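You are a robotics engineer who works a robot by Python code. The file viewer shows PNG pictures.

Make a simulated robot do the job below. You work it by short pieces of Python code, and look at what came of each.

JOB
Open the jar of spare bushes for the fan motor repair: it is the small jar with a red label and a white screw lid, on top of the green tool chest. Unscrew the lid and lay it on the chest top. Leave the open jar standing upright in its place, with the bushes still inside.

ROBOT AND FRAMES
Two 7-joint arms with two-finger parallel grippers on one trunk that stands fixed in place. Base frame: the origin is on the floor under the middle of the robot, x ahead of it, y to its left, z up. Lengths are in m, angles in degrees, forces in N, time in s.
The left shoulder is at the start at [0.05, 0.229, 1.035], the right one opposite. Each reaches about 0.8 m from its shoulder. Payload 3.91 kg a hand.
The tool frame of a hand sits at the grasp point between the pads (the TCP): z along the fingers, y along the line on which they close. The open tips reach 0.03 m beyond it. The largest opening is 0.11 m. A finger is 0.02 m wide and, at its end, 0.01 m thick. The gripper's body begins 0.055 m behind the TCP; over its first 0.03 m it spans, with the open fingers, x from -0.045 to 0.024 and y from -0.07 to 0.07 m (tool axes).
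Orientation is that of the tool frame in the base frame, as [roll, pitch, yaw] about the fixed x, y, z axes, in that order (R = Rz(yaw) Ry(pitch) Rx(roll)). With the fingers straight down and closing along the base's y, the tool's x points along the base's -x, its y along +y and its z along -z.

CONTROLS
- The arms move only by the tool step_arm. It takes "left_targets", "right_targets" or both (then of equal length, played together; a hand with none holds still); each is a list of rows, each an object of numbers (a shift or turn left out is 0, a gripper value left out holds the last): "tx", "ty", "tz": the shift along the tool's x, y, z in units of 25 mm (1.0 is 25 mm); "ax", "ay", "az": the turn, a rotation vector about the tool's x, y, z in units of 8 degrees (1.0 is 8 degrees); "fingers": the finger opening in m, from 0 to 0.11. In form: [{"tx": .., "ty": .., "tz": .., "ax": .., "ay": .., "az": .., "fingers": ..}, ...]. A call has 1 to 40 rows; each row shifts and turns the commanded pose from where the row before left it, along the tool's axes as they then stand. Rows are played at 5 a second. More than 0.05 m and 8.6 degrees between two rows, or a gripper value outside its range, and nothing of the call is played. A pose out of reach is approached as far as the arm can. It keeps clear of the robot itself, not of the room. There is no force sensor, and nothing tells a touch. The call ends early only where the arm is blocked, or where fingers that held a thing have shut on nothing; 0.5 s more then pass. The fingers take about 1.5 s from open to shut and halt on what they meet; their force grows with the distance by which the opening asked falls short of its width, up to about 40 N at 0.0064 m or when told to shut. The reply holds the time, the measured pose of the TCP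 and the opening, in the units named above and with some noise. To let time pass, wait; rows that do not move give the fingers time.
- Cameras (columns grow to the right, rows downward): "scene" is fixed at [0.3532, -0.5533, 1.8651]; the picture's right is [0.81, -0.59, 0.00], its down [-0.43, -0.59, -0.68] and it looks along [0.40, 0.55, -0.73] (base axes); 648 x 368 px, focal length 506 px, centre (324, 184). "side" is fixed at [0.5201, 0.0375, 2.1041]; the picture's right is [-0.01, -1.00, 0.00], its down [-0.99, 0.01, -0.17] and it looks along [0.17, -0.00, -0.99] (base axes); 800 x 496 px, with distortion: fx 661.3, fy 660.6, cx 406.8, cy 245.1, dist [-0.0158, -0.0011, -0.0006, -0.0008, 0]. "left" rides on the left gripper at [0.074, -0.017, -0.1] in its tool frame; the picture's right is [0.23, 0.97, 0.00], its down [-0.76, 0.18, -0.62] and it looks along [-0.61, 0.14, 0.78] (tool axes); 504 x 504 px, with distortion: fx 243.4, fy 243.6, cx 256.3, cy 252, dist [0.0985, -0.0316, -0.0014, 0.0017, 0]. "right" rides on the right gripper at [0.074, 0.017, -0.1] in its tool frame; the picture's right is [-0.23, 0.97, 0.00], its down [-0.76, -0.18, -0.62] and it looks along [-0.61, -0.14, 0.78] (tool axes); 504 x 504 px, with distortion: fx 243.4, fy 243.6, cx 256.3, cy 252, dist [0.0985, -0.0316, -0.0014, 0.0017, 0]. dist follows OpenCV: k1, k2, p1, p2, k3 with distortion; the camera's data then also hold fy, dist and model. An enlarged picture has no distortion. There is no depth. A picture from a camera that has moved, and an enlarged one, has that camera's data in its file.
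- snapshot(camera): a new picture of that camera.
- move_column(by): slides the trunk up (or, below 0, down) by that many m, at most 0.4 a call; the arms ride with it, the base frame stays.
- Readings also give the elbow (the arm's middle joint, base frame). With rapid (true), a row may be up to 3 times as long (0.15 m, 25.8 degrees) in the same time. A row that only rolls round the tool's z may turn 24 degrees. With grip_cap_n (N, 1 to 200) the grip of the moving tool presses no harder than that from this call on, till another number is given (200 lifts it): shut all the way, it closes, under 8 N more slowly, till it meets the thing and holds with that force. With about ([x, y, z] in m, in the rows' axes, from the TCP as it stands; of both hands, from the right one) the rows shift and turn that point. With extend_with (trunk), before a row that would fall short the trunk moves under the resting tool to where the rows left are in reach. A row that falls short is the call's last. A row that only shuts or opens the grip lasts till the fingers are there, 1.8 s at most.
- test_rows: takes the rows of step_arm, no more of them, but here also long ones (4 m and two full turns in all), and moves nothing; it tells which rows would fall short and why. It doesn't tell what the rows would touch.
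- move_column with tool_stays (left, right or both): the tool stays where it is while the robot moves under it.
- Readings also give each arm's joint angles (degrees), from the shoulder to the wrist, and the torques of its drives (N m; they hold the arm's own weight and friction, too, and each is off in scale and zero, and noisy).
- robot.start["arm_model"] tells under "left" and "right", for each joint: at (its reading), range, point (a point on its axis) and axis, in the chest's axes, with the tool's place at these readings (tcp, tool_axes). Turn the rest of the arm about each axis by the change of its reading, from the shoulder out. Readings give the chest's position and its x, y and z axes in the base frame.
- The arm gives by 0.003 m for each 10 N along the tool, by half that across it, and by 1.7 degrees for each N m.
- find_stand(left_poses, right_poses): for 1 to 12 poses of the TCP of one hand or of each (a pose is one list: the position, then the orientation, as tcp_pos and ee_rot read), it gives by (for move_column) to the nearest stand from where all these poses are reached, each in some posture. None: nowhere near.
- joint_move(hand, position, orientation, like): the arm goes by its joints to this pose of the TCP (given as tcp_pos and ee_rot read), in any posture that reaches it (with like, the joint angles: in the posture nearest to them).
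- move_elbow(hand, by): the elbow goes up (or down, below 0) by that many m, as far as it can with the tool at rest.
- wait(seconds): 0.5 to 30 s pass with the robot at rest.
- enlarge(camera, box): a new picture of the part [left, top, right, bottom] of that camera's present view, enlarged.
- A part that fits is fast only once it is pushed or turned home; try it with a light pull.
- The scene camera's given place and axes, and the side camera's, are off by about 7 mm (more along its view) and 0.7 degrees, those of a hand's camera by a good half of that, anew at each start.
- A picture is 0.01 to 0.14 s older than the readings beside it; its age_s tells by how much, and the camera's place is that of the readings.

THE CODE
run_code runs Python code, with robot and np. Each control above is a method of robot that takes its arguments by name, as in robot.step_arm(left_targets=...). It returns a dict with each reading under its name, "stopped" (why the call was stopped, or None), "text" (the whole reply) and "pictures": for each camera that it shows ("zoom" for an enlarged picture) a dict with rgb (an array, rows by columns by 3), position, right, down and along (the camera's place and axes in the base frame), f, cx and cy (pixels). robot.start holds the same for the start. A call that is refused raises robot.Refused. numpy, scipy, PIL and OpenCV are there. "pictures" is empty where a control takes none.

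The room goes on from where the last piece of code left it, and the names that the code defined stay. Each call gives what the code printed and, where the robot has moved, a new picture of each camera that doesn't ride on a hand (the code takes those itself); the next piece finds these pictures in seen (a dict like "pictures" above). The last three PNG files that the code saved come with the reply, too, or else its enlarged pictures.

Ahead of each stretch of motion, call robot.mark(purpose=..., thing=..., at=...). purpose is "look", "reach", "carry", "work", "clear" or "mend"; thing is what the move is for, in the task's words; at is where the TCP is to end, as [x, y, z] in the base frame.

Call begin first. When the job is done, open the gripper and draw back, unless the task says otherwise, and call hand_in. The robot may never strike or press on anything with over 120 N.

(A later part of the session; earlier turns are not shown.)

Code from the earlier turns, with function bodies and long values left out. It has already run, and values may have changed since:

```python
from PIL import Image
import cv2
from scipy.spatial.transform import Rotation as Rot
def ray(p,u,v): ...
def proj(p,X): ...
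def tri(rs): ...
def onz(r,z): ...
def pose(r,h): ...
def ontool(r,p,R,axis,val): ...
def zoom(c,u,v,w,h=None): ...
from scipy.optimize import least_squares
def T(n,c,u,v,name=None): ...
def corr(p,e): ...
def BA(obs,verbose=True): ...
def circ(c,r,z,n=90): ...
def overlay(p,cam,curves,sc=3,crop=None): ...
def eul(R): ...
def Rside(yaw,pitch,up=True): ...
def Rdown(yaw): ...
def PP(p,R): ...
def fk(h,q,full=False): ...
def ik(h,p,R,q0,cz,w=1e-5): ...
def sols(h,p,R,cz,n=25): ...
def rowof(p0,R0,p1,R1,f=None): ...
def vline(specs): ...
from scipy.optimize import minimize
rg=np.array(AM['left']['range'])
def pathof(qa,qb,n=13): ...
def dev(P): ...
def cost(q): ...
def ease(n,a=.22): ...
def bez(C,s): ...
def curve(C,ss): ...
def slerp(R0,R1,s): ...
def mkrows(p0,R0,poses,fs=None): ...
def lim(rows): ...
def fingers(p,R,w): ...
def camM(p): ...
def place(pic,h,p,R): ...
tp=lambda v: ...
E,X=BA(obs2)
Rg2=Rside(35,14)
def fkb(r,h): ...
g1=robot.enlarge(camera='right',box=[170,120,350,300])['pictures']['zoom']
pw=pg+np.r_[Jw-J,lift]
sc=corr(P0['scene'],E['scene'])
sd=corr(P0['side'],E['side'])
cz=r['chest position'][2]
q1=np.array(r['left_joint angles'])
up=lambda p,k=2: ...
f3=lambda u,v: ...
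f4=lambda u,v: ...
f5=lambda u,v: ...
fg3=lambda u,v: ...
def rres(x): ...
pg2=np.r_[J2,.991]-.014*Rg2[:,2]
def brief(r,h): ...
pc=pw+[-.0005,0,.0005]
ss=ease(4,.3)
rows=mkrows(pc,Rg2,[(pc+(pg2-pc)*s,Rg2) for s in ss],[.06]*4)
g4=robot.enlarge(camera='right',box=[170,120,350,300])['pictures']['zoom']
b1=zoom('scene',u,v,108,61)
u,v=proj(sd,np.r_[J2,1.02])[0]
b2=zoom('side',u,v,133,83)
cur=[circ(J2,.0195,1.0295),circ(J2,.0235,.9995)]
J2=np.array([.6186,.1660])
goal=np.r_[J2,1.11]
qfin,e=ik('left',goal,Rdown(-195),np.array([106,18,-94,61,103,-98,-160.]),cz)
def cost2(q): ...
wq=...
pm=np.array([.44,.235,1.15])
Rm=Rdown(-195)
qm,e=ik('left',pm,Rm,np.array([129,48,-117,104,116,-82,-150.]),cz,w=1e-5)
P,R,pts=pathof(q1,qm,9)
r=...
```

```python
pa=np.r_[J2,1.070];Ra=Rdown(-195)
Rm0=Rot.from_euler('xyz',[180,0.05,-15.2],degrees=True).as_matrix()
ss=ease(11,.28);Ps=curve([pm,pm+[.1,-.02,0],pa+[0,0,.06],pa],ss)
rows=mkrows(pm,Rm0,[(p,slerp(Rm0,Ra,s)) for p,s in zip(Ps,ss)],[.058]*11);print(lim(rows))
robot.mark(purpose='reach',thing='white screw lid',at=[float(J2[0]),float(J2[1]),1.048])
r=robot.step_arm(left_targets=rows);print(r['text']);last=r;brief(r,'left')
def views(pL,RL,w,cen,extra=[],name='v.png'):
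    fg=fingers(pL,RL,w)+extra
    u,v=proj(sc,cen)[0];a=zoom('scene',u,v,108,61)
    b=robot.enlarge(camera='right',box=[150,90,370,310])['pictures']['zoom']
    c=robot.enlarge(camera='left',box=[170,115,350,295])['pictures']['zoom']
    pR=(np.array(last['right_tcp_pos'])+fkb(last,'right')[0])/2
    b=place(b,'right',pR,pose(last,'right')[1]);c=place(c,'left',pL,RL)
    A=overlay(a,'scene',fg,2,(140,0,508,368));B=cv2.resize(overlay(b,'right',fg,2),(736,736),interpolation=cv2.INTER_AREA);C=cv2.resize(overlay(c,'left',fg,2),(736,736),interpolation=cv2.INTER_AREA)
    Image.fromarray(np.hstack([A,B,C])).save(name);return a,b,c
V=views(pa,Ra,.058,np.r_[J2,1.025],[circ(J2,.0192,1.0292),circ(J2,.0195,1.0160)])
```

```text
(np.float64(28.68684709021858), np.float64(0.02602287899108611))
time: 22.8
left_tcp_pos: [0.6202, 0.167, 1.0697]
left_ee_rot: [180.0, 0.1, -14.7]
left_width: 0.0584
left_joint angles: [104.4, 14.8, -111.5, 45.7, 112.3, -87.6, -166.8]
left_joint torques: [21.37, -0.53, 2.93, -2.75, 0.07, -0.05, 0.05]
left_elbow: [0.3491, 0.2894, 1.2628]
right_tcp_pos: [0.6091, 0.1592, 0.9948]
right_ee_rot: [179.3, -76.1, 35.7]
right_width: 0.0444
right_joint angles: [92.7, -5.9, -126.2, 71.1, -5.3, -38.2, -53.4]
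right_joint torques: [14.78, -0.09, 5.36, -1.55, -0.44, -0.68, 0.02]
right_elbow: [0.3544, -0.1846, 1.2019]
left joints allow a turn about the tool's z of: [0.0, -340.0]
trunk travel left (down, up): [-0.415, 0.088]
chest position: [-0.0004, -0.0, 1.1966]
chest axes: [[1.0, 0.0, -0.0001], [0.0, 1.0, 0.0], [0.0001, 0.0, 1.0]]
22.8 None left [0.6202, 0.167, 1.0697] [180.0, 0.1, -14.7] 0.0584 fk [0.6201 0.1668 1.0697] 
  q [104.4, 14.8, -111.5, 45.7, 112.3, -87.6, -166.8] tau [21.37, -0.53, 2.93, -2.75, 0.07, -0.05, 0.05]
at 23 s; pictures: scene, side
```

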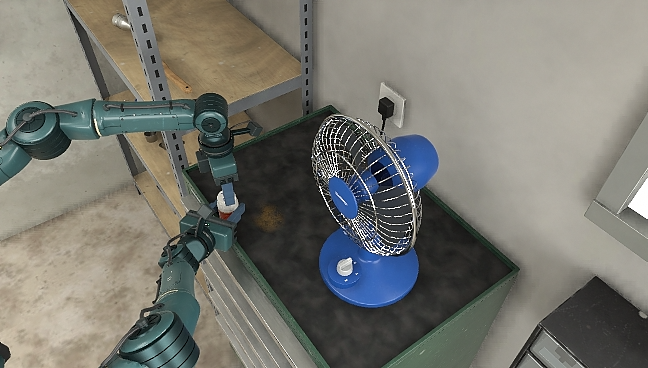

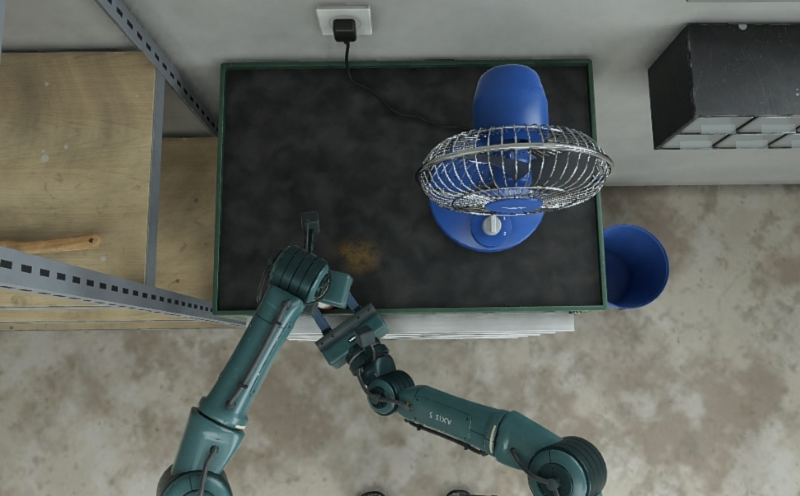

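View /workdir/runs/start0/v.png

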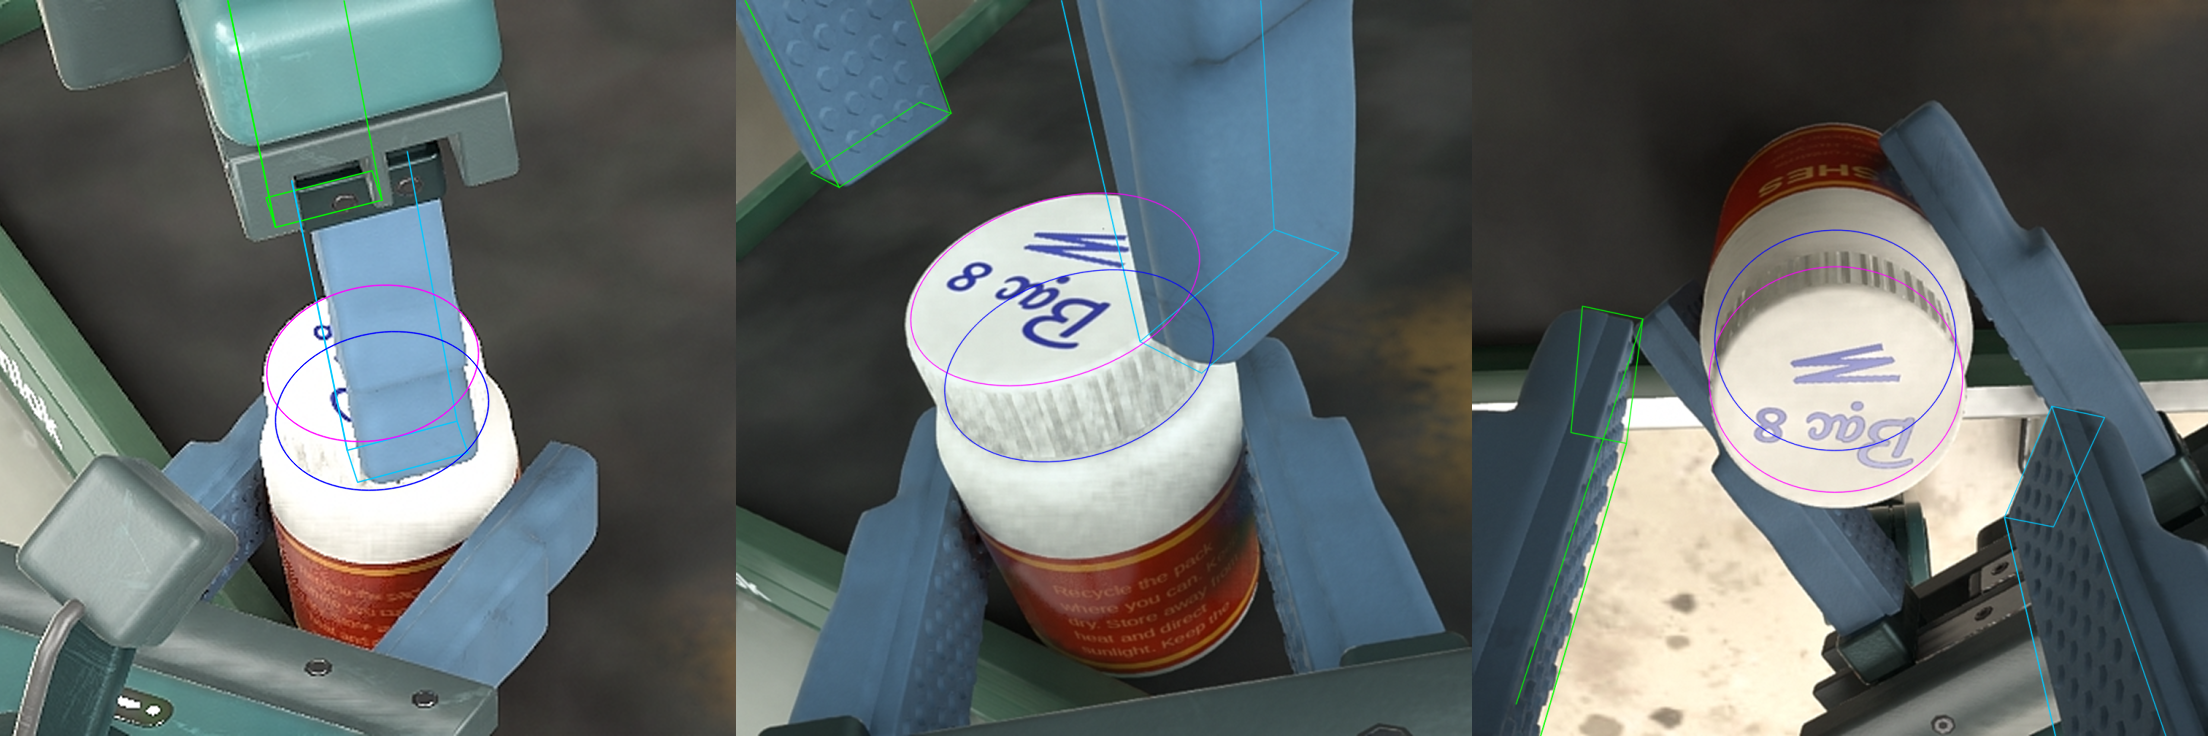

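```python
pa_true=np.array([.6208,.1663,1.0698]);pb=np.array([.6185,.1660,1.0478])
ss=ease(4,.3);rows=mkrows(pa_true,Ra,[(pa_true+(pb-pa_true)*s,Ra) for s in ss],[.058]*4)
robot.mark(purpose='reach',thing='white screw lid',at=[float(v) for v in pb])
r=robot.step_arm(left_targets=rows+[{'fingers':0.0}]);brief(r,'left');brief(r,'right');last=r
k0=robot.enlarge(camera='right',box=[160,110,360,310])['pictures']['zoom'];l0=robot.enlarge(camera='left',box=[170,125,350,305])['pictures']['zoom']
if .033<r['left_width']<.041:
    robot.mark(purpose='work',thing='white screw lid',at=[float(v) for v in pb+[0,0,.003]])
    an=[4,8,12,12,8]
    r=robot.step_arm(left_targets=[{'az':-a/8,'tz':-.003*a/360/.025,'fingers':0.0} for a in an],right_targets=[{'fingers':0.0}]*len(an));brief(r,'left');brief(r,'right');last=r
k1=robot.enlarge(camera='right',box=[160,110,360,310])['pictures']['zoom'];l1=robot.enlarge(camera='left',box=[170,125,350,305])['pictures']['zoom']
Image.fromarray(np.vstack([np.hstack([k0['rgb'],k1['rgb']]),np.hstack([l0['rgb'],l1['rgb']])])).save('k.png')
```

```text
24.6 None left [0.6155, 0.1658, 1.049] [179.8, 0.1, -14.6] 0.0377 fk [0.6158 0.1671 1.049 ] 
  q [102.9, 16.4, -111.4, 49.1, 111.1, -85.2, -165.1] tau [20.46, 1.57, 2.79, -3.5, -0.49, -0.08, -0.02]
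24.6 None right [0.6094, 0.1602, 0.9945] [179.1, -76.2, 35.9] 0.0444 fk [0.6082 0.159  0.9946] 
  q [92.7, -5.9, -126.2, 71.0, -5.2, -38.1, -53.4] tau [15.38, -0.22, 4.8, -1.65, -0.21, -0.83, -0.03]
26.0 None left [0.6163, 0.1644, 1.0489] [179.7, 0.0, 29.3] 0.0377 fk [0.6155 0.1653 1.0491] 
  q [105.3, 15.5, -117.0, 49.7, 116.0, -82.8, -121.5] tau [20.38, 1.05, 2.5, -4.47, -0.64, -0.32, 0.08]
26.0 None right [0.6091, 0.1602, 0.9946] [178.9, -76.4, 36.1] 0.0444 fk [0.6074 0.1598 0.9941] 
  q [92.8, -5.9, -126.2, 71.2, -5.3, -38.2, -53.4] tau [15.33, 0.71, 4.76, -2.11, -0.02, -0.92, 0.07]
at 26 s; pictures: scene, side, k.png
```

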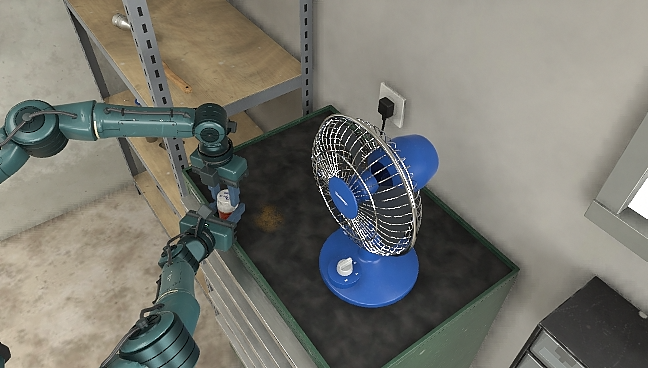

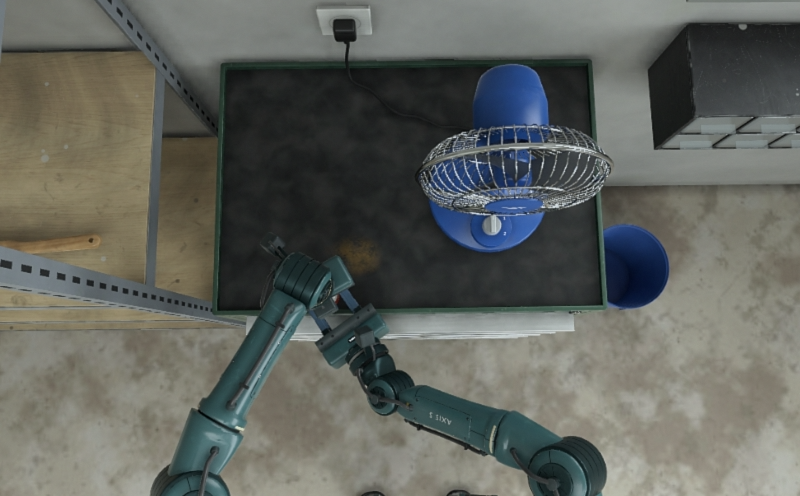

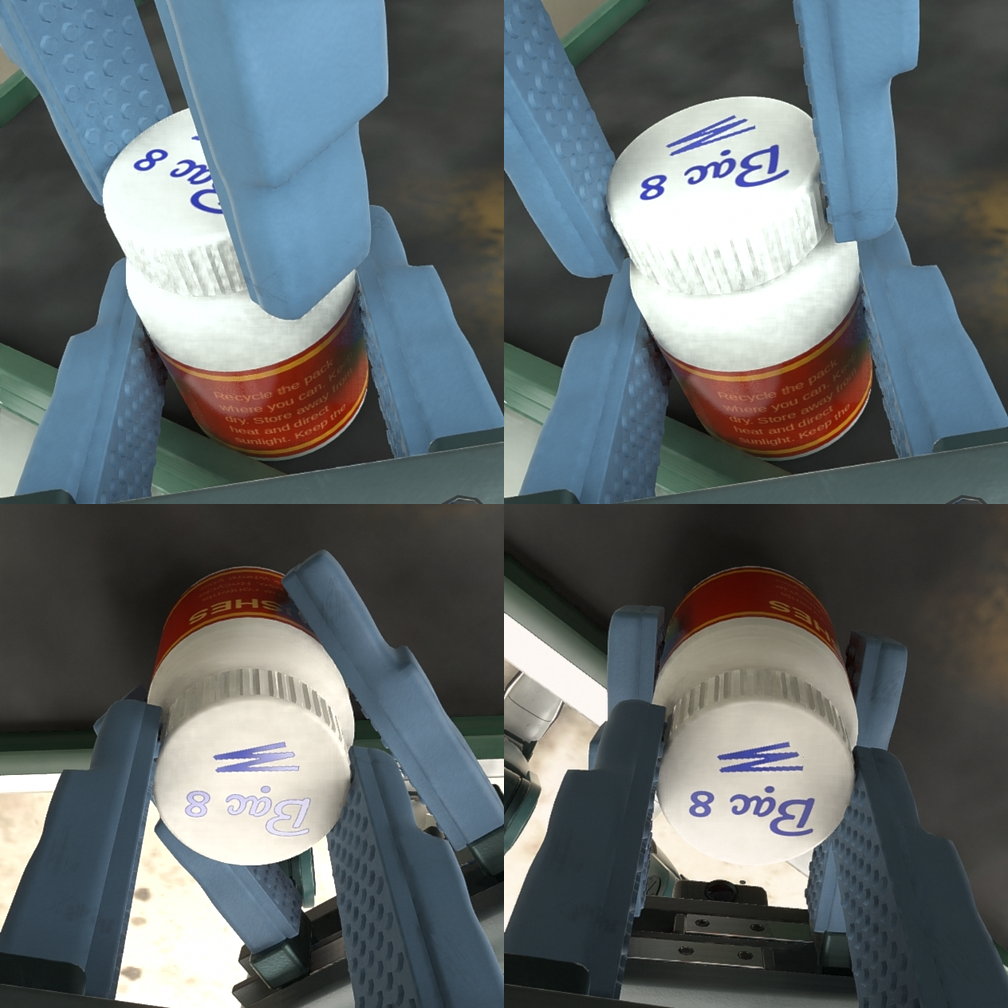

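```python
I=np.eye(3);O=np.zeros(3)
L1=place(l1,'left',O,I);q=corr(L1,E['left'])
pts=[(662,255),(700,214),(757,197),(815,215),(852,262),(853,305),(820,343),(760,360),(700,345),(662,305)]
for zt_ in(.017,.018,.019,.020):
    W=np.array([onz(ray(q,u-504,v),zt_)[:2] for u,v in pts])
    s=least_squares(lambda x:np.linalg.norm(W-x[:2],axis=1)-x[2],[0,0,.02]);print(zt_,s.x)
pL=(np.array(last['left_tcp_pos'])+fkb(last,'left')[0])/2;RL=pose(last,'left')[1]
V=views(pL,RL,.0377,np.r_[J2,1.025],[circ(J2,.0195,1.0292),circ(J2,.0198,1.0160)])
im=Image.open('v.png');im.resize((im.width*8//10,im.height*8//10),Image.LANCZOS).save('v2.png')
```

```text
0.017 [0.0027 0.0001 0.0187]
0.018 [0.0021 0.0002 0.0189]
0.019 [0.0014 0.0004 0.019 ]
0.02 [0.0008 0.0006 0.0192]
at 26 s; pictures: v2.png
```

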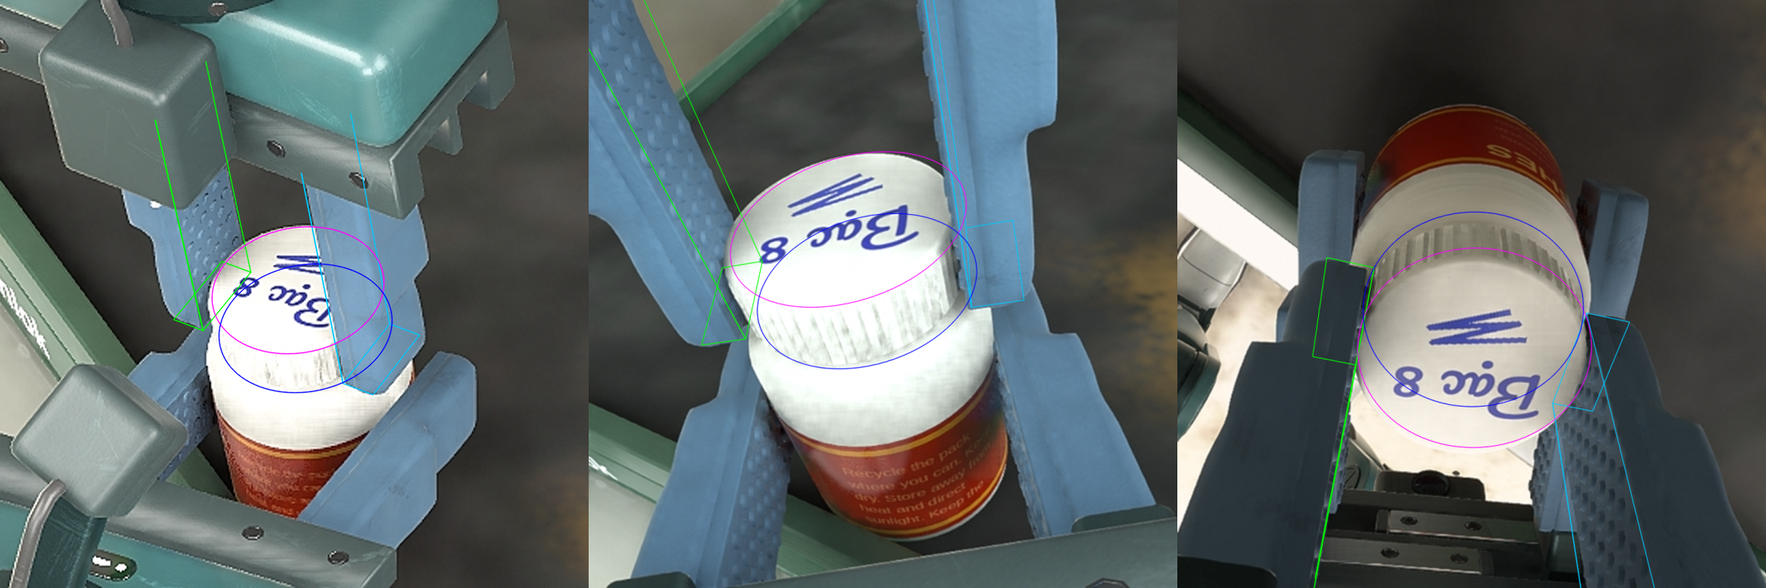

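```python
an=[8,16]+[20]*12+[16,8]
rowsL=[{'az':-a/8,'tz':-.003*a/360/.025,'fingers':0.0} for a in an]
t=robot.test_rows(left_targets=rowsL)['text'];print(t)
if 'every row' in t:
    robot.mark(purpose='work',thing='white screw lid',at=[float(v) for v in pb+[0,0,.003]])
    r=robot.step_arm(left_targets=rowsL,about=[.0011,0.0,0.0]);brief(r,'left');brief(r,'right');last=r;print(r['text'][-400:])
    k2=robot.enlarge(camera='right',box=[160,110,360,310])['pictures']['zoom'];l2=robot.enlarge(camera='left',box=[170,125,350,305])['pictures']['zoom']
    Image.fromarray(np.vstack([np.hstack([k1['rgb'],k2['rgb']]),np.hstack([l1['rgb'],l2['rgb']])])).save('k.png')
```

```text
every row is in reach
29.5 None left [0.617, 0.1672, 1.0513] [179.8, -0.1, -42.8] 0.0377 fk [0.618  0.1656 1.0515] 
  q [108.2, 13.7, -125.0, 48.9, 123.8, -80.4, 164.0] tau [20.35, -0.07, 2.36, -4.72, -0.18, -0.17, 0.11]
29.5 None right [0.6095, 0.1599, 0.9946] [178.8, -76.3, 36.2] 0.0444 fk [0.6097 0.158  0.9947] 
  q [92.8, -5.9, -126.2, 71.1, -5.3, -38.2, -53.5] tau [15.1, 0.41, 5.33, -1.71, -0.29, -0.9, 0.08]
right_joint angles: [92.8, -5.9, -126.2, 71.1, -5.3, -38.2, -53.5]
right_joint torques: [15.1, 0.41, 5.33, -1.71, -0.29, -0.9, 0.08]
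right_elbow: [0.3544, -0.1846, 1.2019]
left joints allow a turn about the tool's z of: [340.0, -10.0]
trunk travel left (down, up): [-0.415, 0.088]
chest position: [0.0012, -0.0012, 1.1956]
chest axes: [[1.0, 0.0, 0.0001], [0.0, 1.0, -0.0001], [-0.0001, 0.0001, 1.0]]
at 30 s; pictures: scene, side, k.png
```

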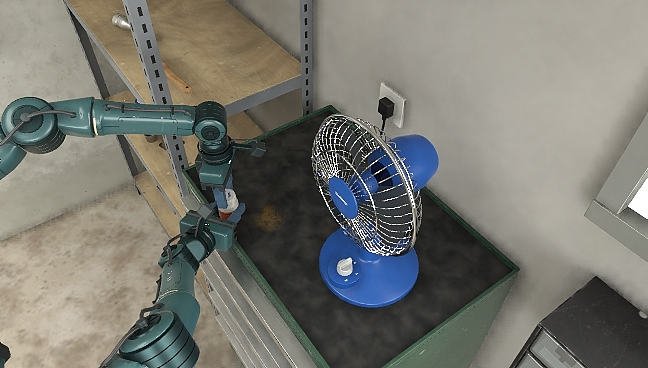

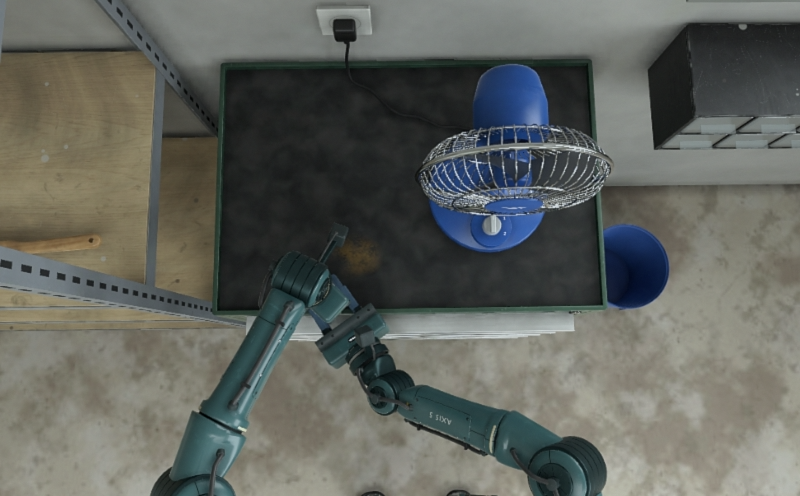

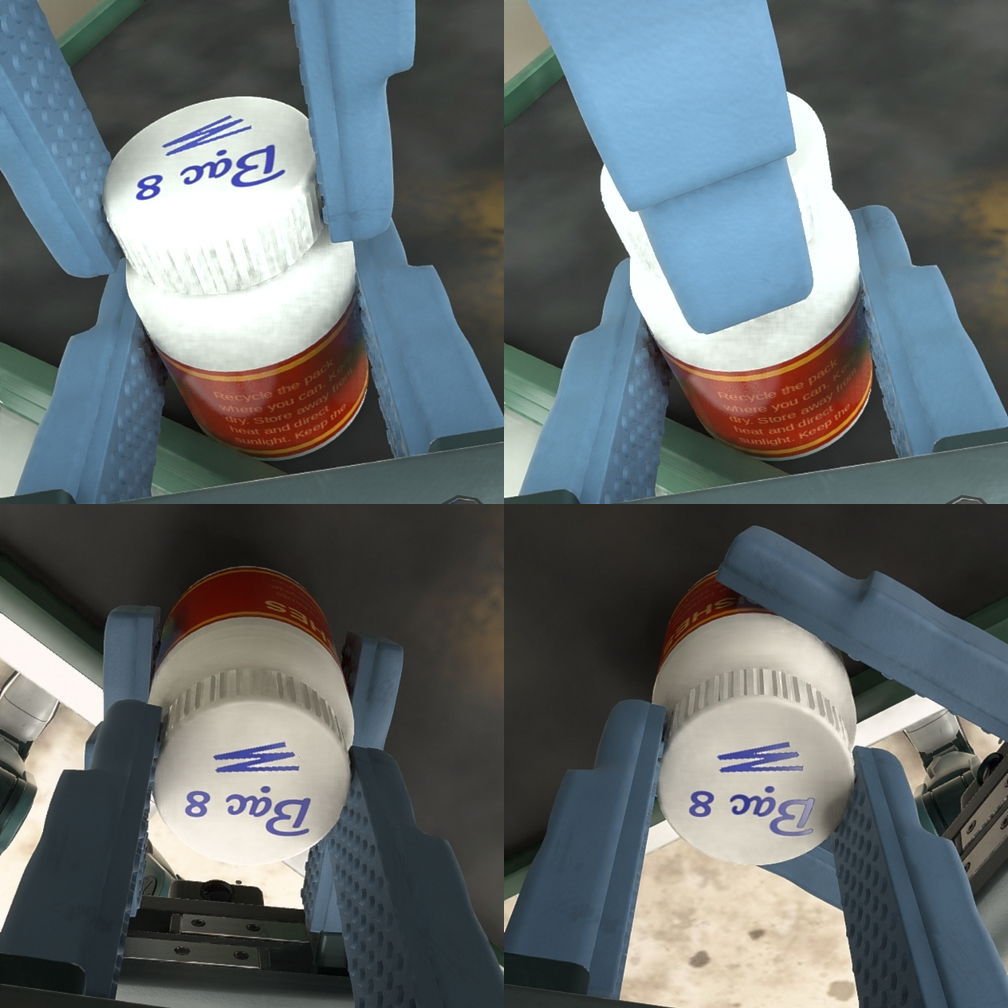

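```python
robot.mark(purpose='work',thing='white screw lid',at=[.618,.166,1.0555])
r=robot.step_arm(left_targets=[{'tz':-.002/.025,'fingers':0.0}]*2);brief(r,'left');brief(r,'right');last=r
k3=robot.enlarge(camera='right',box=[160,110,360,310])['pictures']['zoom'];l3=robot.enlarge(camera='left',box=[170,125,350,305])['pictures']['zoom']
Image.fromarray(np.vstack([np.hstack([k2['rgb'],k3['rgb']]),np.hstack([l2['rgb'],l3['rgb']])])).save('k.png')
```

```text
30.2 None left [0.617, 0.1672, 1.0523] [179.9, -0.1, -42.8] 0.0377 fk [0.6175 0.1653 1.0524] 
  q [108.3, 13.7, -124.9, 49.0, 123.7, -80.6, 164.0] tau [23.41, 0.78, 3.06, -4.55, -0.12, -0.12, 0.04]
30.2 None right [0.608, 0.1587, 0.9956] [178.9, -76.4, 36.0] 0.0444 fk [0.6104 0.1571 0.9954] 
  q [92.9, -5.8, -126.2, 71.2, -5.2, -38.3, -53.5] tau [13.8, 0.41, 4.14, -0.96, 0.03, -0.38, 0.01]
at 30 s; pictures: scene, side, k.png
```

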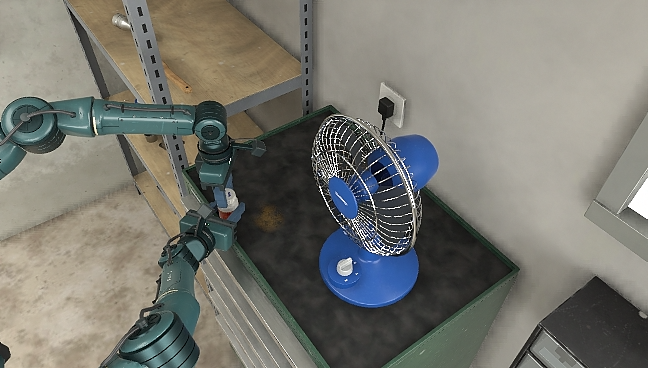

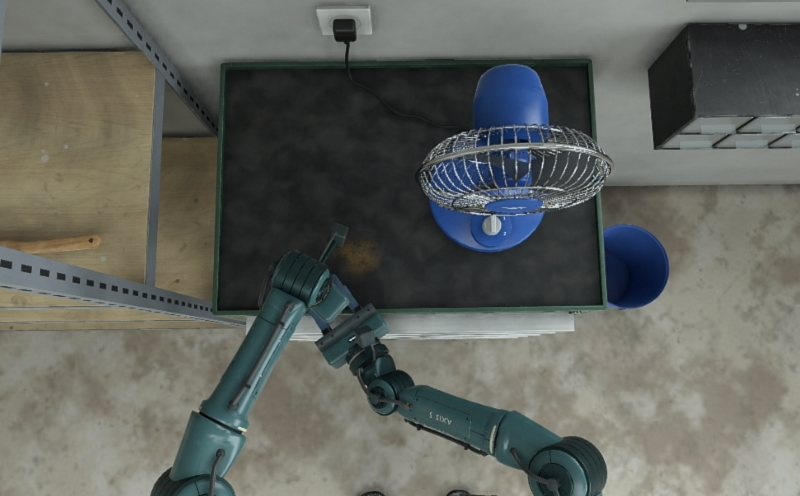

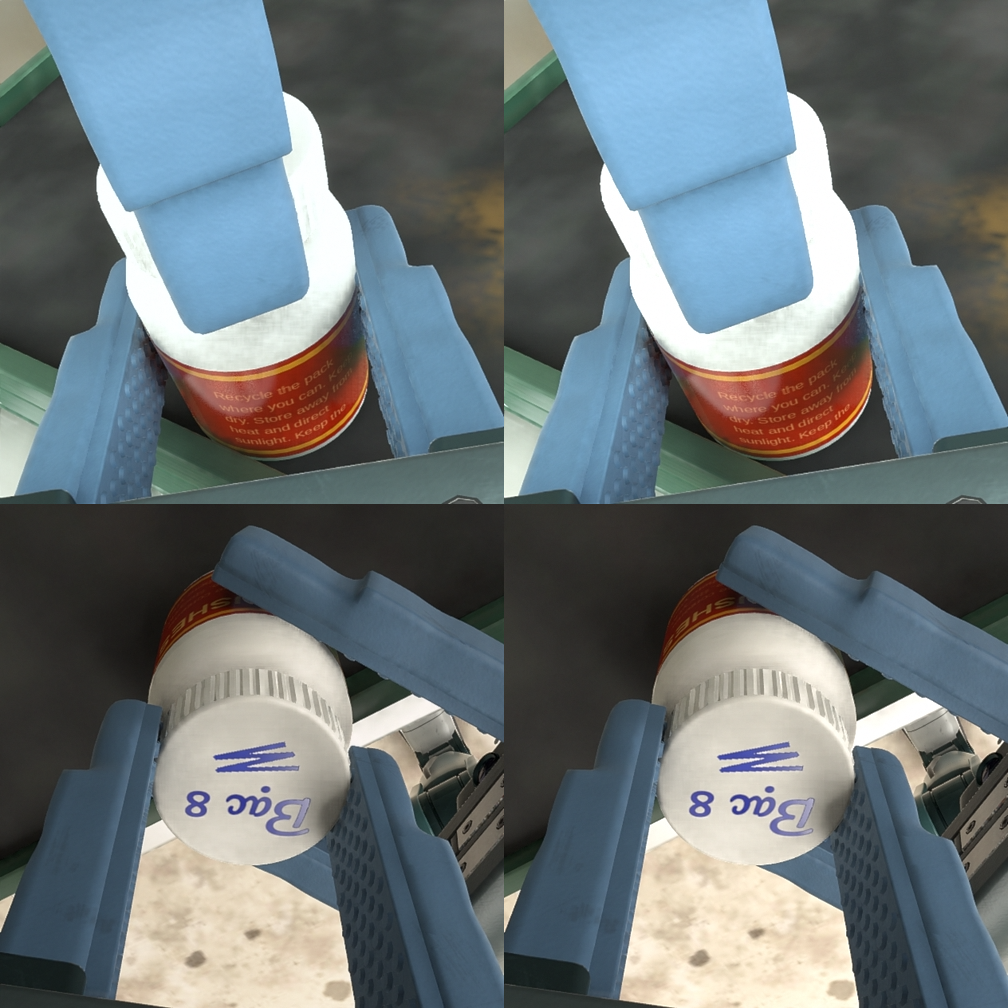

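```python
an=[10,20]+[23.5]*11+[22,13,4];print(sum(an))
rowsL=[{'tz':.004/.025,'fingers':0.0},{'fingers':.054}]+[{'az':a/8,'fingers':.054} for a in an]+[{'fingers':0.0}]
t=robot.test_rows(left_targets=rowsL)['text'];print(t)
if 'every row' in t:
    robot.mark(purpose='work',thing='white screw lid',at=[.618,.166,1.0515])
    r=robot.step_arm(left_targets=rowsL);brief(r,'left');brief(r,'right');last=r
    k4=robot.enlarge(camera='right',box=[160,110,360,310])['pictures']['zoom'];l4=robot.enlarge(camera='left',box=[170,125,350,305])['pictures']['zoom']
    Image.fromarray(np.vstack([np.hstack([k0['rgb'],k4['rgb']]),np.hstack([l0['rgb'],l4['rgb']])])).save('k.png')
```

```text
327.5
every row is in reach
35.5 None left [0.6154, 0.1667, 1.0501] [179.8, -0.1, -10.5] 0.0378 fk [0.6153 0.1688 1.0513] 
  q [99.2, 17.9, -101.3, 49.8, 102.3, -89.1, -159.6] tau [20.92, 1.94, 2.7, -2.41, -0.71, -0.21, -0.01]
35.5 None right [0.6087, 0.1591, 0.9947] [178.7, -76.1, 36.3] 0.0444 fk [0.6083 0.161  0.9949] 
  q [92.9, -6.0, -126.3, 71.1, -4.8, -38.1, -53.7] tau [15.0, 0.78, 4.65, -1.76, -0.17, -0.93, 0.08]
at 36 s; pictures: scene, side, k.png
```

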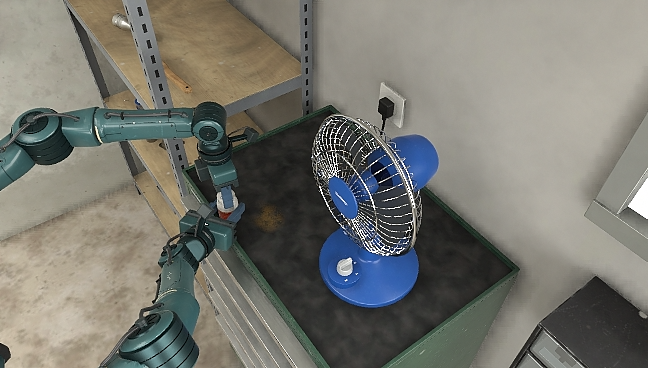

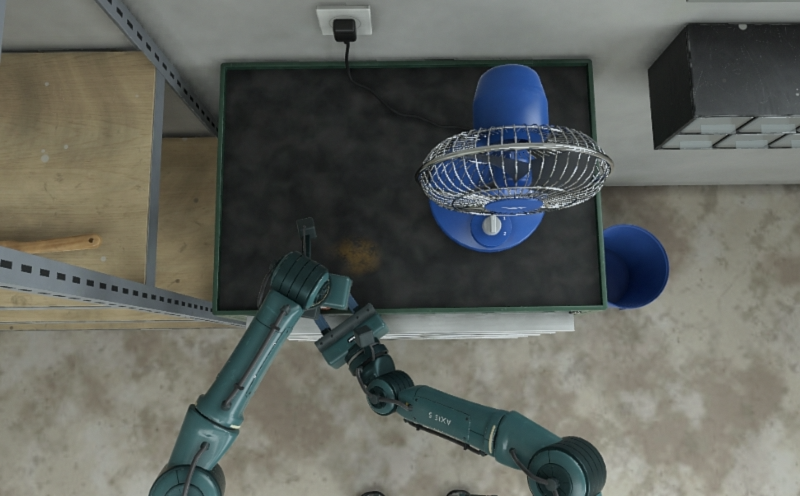

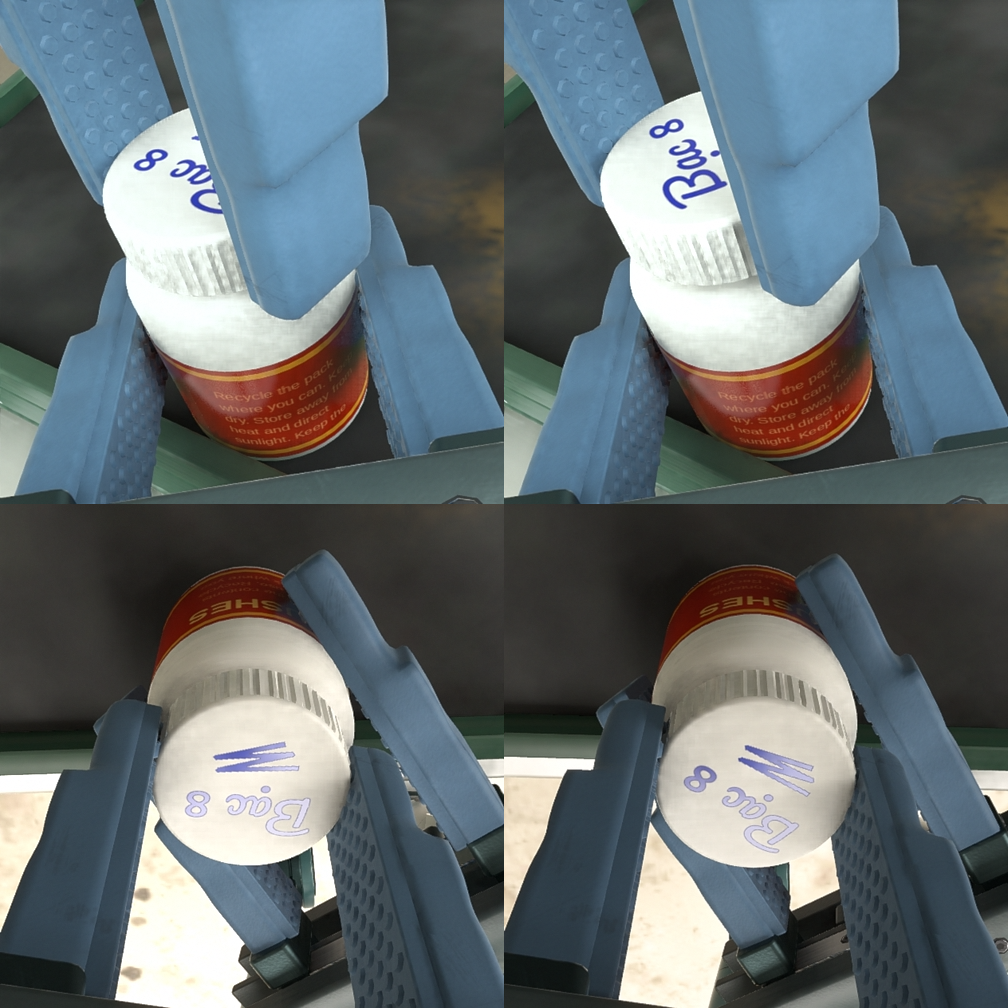

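```python
an=[8,16]+[21]*13+[16,8];print(sum(an))
rowsL=[{'az':-a/8,'tz':-.003*a/360/.025,'fingers':0.0} for a in an]+[{'tz':-.002/.025,'fingers':0.0}]*2
t=robot.test_rows(left_targets=rowsL)['text'];print(t)
if 'every row' in t:
    robot.mark(purpose='work',thing='white screw lid',at=[.618,.166,1.058])
    r=robot.step_arm(left_targets=rowsL,about=[.0009,0.0,0.0]);brief(r,'left');brief(r,'right');last=r
    k5=robot.enlarge(camera='right',box=[160,110,360,310])['pictures']['zoom'];l5=robot.enlarge(camera='left',box=[170,125,350,305])['pictures']['zoom']
    Image.fromarray(np.vstack([np.hstack([k3['rgb'],k5['rgb']]),np.hstack([l4['rgb'],l5['rgb']])])).save('k.png')
```

```text
321
every row is in reach
39.7 None left [0.6172, 0.1688, 1.058] [179.9, -0.2, -49.3] 0.0378 fk [0.6171 0.1701 1.0593] 
  q [108.6, 13.8, -124.5, 48.4, 123.7, -81.4, 157.1] tau [21.2, 0.08, 2.62, -4.39, -0.08, -0.06, -0.06]
39.7 None right [0.6085, 0.1582, 0.9934] [179.2, -76.2, 35.7] 0.0444 fk [0.6089 0.16   0.9958] 
  q [92.9, -5.8, -126.2, 71.2, -5.1, -38.2, -53.5] tau [15.02, -0.2, 5.4, -1.17, -0.49, -0.75, 0.07]
at 40 s; pictures: scene, side, k.png
```

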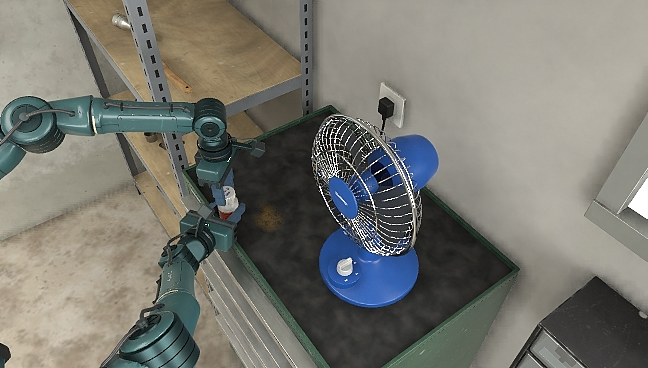

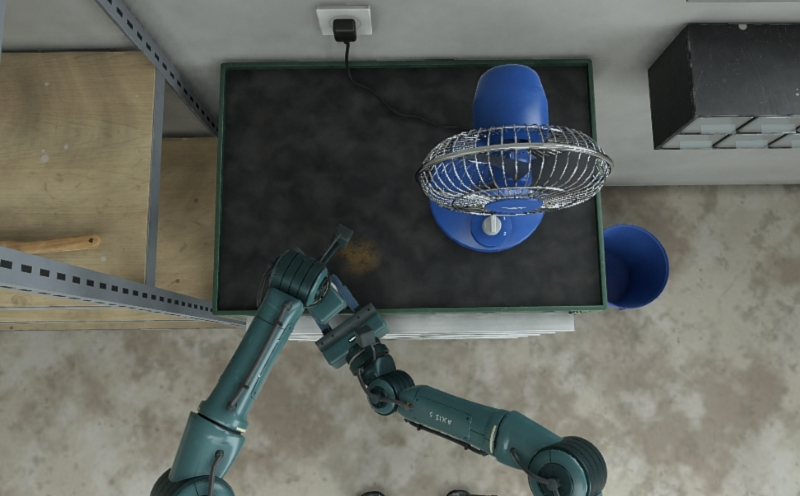

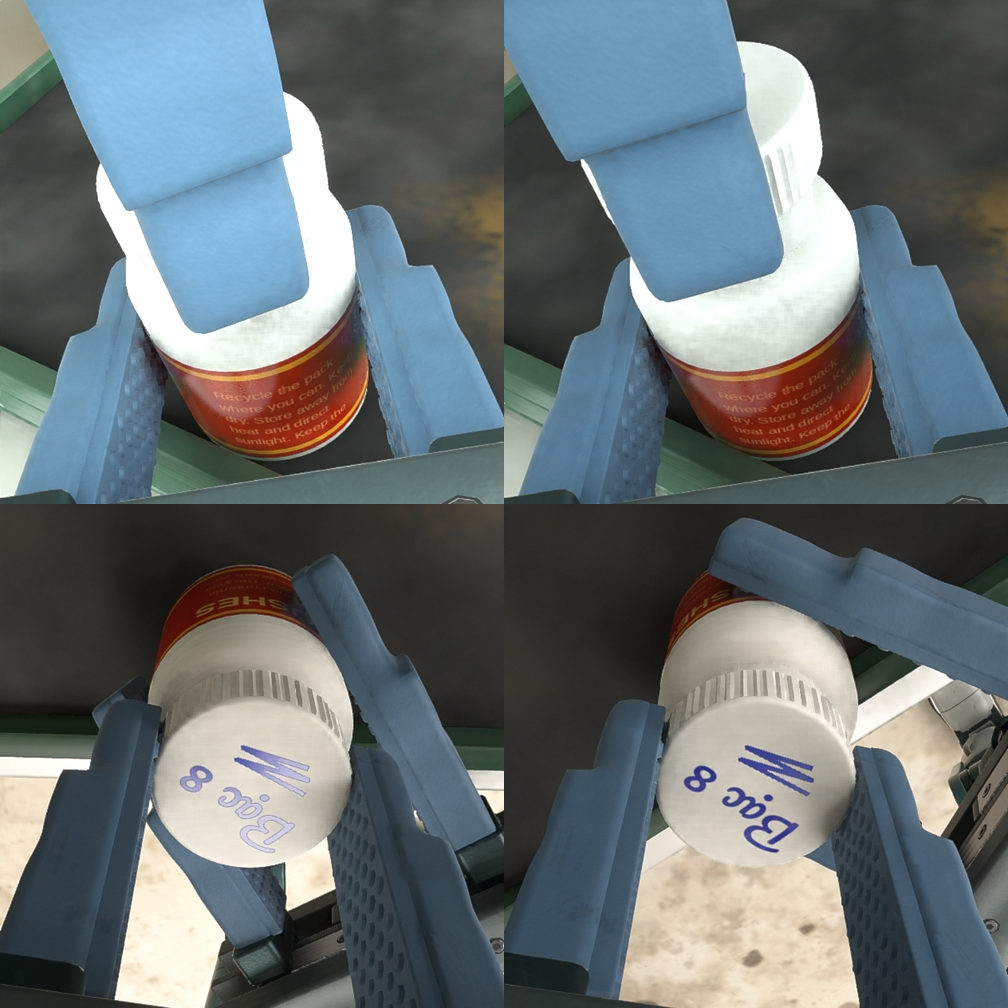

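```python
pc=np.array([.6171,.1692,1.0585]);Rc=pose(last,'left')[1]
Rd=Rot.from_euler('xyz',[180,0,-49.3],degrees=True).as_matrix()
def path_pts(segs,ss):
    P=np.vstack([[bez(C,u) for u in np.linspace(0,1,80)] for C in segs]);L=np.r_[0,np.cumsum(np.linalg.norm(np.diff(P,axis=0),axis=1))]
    return [np.array([np.interp(s*L[-1],L,P[:,k]) for k in range(3)]) for s in ss]
def prof(v): v=np.array(v,float);return np.cumsum(v)/v.sum()
for xl in(.642,.638,.634,.630):
    pd=np.array([xl,.27,.990])
    Ps=path_pts([[pc,pc+[0,0,.008]],[pc+[0,0,.008],pc+[0,0,.045],[xl-.004,.27,1.11],pd+[0,0,.035]],[pd+[0,0,.035],pd]],prof([5,10,15,20,22,22,22,20,17,13,9,5,2.5]))
    ss=ease(len(Ps))
    rowsL=mkrows(pc,Rc,[(p,slerp(Rc,Rd,s)) for p,s in zip(Ps,ss)],[0.0]*len(Ps))
    t=robot.test_rows(left_targets=rowsL)['text'];print(xl,t)
    if 'every row' in t: break
print(np.array(Ps))
if 'every row' in t:
    robot.mark(purpose='carry',thing='white screw lid',at=[float(v) for v in pd])
    r=robot.step_arm(left_targets=rowsL);brief(r,'left');brief(r,'right');last=r
    k6=robot.enlarge(camera='right',box=[60,70,360,370])['pictures']['zoom'];l6=robot.enlarge(camera='left',box=[170,125,350,305])['pictures']['zoom']
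    u,v=proj(sc,[xl,.25,.975])[0];b1=zoom('scene',u,v,108,61)
    u,v=proj(sd,np.r_[J2,1.02])[0];b2=zoom('side',u,v,133,83)
    Image.fromarray(np.hstack([k6['rgb'],l6['rgb']])).save('k.png')
    Image.fromarray(np.hstack([up(b1)[:,300:1000],up(b2)[140:876,440:1200]])).save('b.png')
```

```text
0.642 every row is in reach
[[0.6171 0.1692 1.064 ]
 [0.6175 0.171  1.0747]
 [0.6198 0.1822 1.0861]
 [0.6243 0.2026 1.0922]
 [0.6295 0.2259 1.0901]
 [0.6345 0.2468 1.0796]
 [0.6386 0.2619 1.0614]
 [0.641  0.2687 1.0408]
 [0.642  0.27   1.0223]
 [0.642  0.27   1.0081]
 [0.642  0.27   0.9982]
 [0.642  0.27   0.9927]
 [0.642  0.27   0.99  ]]
42.5 None left [0.6422, 0.2689, 0.9901] [-179.7, -0.1, -49.3] 0.0378 fk [0.6424 0.2717 0.9914] 
  q [98.3, 18.7, -124.0, 35.7, 120.3, -78.8, 142.4] tau [21.38, -1.25, 2.24, -3.91, -0.04, 0.06, -0.03]
42.5 None right [0.6084, 0.1583, 0.9934] [179.2, -76.2, 35.7] 0.0444 fk [0.6082 0.1603 0.9952] 
  q [92.9, -5.8, -126.2, 71.3, -5.1, -38.2, -53.5] tau [14.93, -0.38, 5.34, -1.54, -0.37, -0.68, -0.01]
at 43 s; pictures: scene, side, k.png, b.png
```

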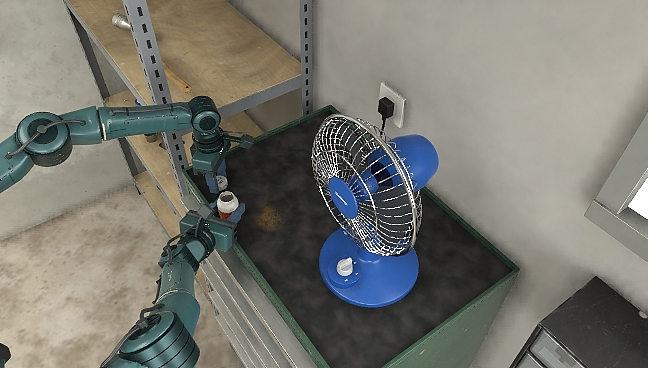

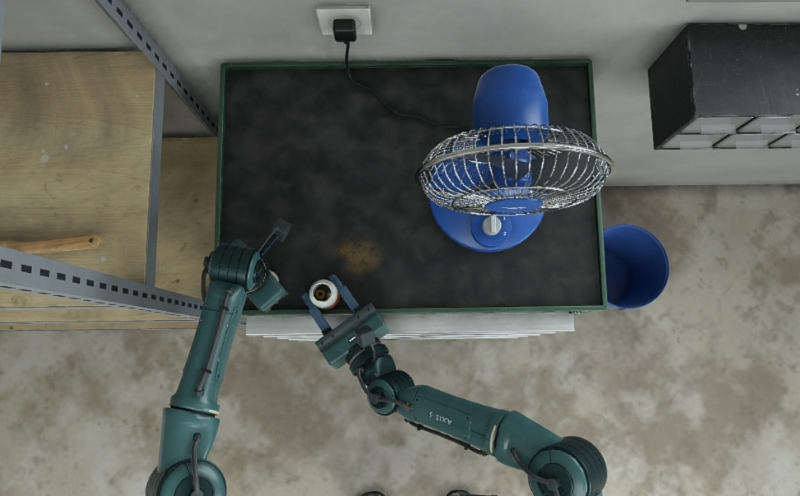

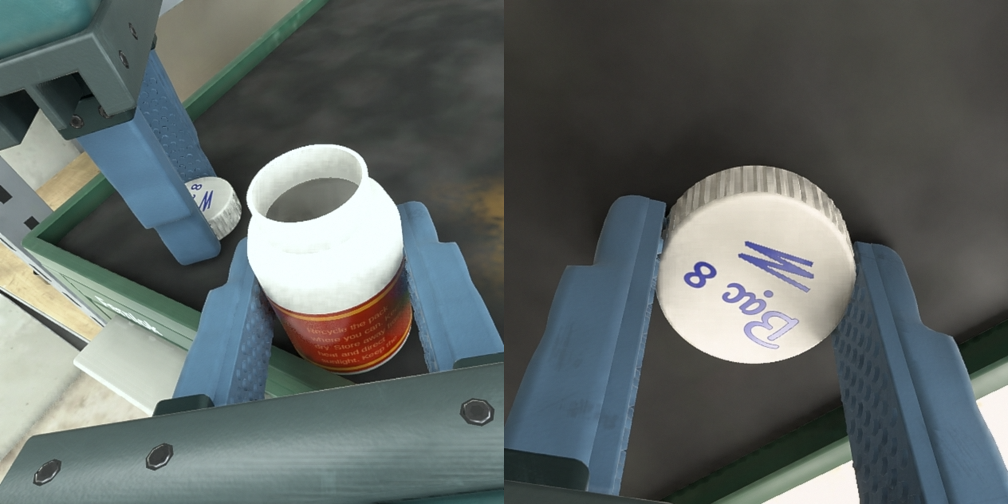

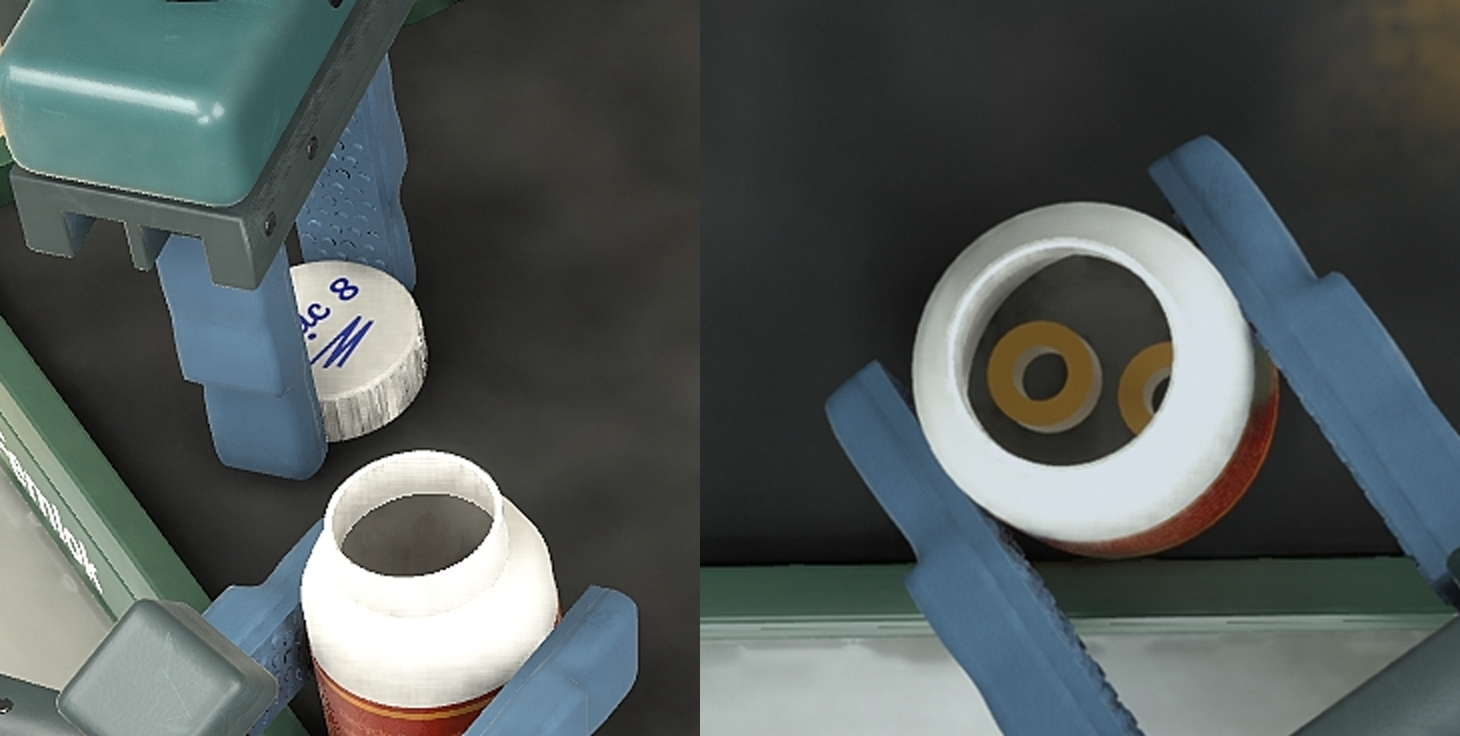

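```python
K6=corr(place(k6,'right',np.array([.6087,.159,.9945]),pose(last,'right')[1]),E['right'])
pl_now=np.array([.6422,.2698,.9905])
L6=corr(place(l6,'left',pl_now,pose(last,'left')[1]),E['left'])
X8,e8=tri([ray(corr(b1,E['scene']),*f3(344,290)),ray(K6,197,187),ray(L6,700-504,274)]);print(X8,e8)
gap=X8[2]-.0135-.9585;print('gap',gap)
if gap<.002:
    pe_=np.array([.50,.29,1.12])
    Ps=path_pts([[pd,pd+[0,0,.025]],[pd+[0,0,.025],pd+[0,0,.11],pe_]],prof([6,14,22,28,30,30,28,22,14,6]))
    rowsL=[{'fingers':.056}]+mkrows(pd,Rd,[(p,Rd) for p in Ps],[.056]*4+[.08]*6)
    robot.mark(purpose='clear',thing='white screw lid',at=[float(v) for v in pe_])
    r=robot.step_arm(left_targets=rowsL);brief(r,'left');brief(r,'right');last=r
    k7=robot.enlarge(camera='right',box=[60,70,360,370])['pictures']['zoom']
    Image.fromarray(np.hstack([k6['rgb'],k7['rgb']])).save('k.png')
```

```text
[0.6529 0.2747 0.9732] [0.0003, 0.0002, 0.0004]
gap 0.0011827722426271947
45.5 None left [0.5005, 0.2889, 1.1181] [-179.7, 0.1, -49.4] 0.0799 fk [0.5002 0.2891 1.1179] 
  q [126.8, 45.6, -123.9, 87.9, 114.7, -85.6, 164.4] tau [15.46, -4.97, 3.87, -3.26, 0.09, -0.06, -0.01]
45.5 None right [0.6084, 0.1583, 0.9933] [179.2, -76.2, 35.7] 0.0444 fk [0.6086 0.1599 0.9935] 
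  q [92.9, -5.8, -126.1, 71.3, -5.0, -38.2, -53.6] tau [15.2, -0.56, 5.37, -1.61, -0.36, -0.74, -0.02]
at 46 s; pictures: scene, side, k.png
```

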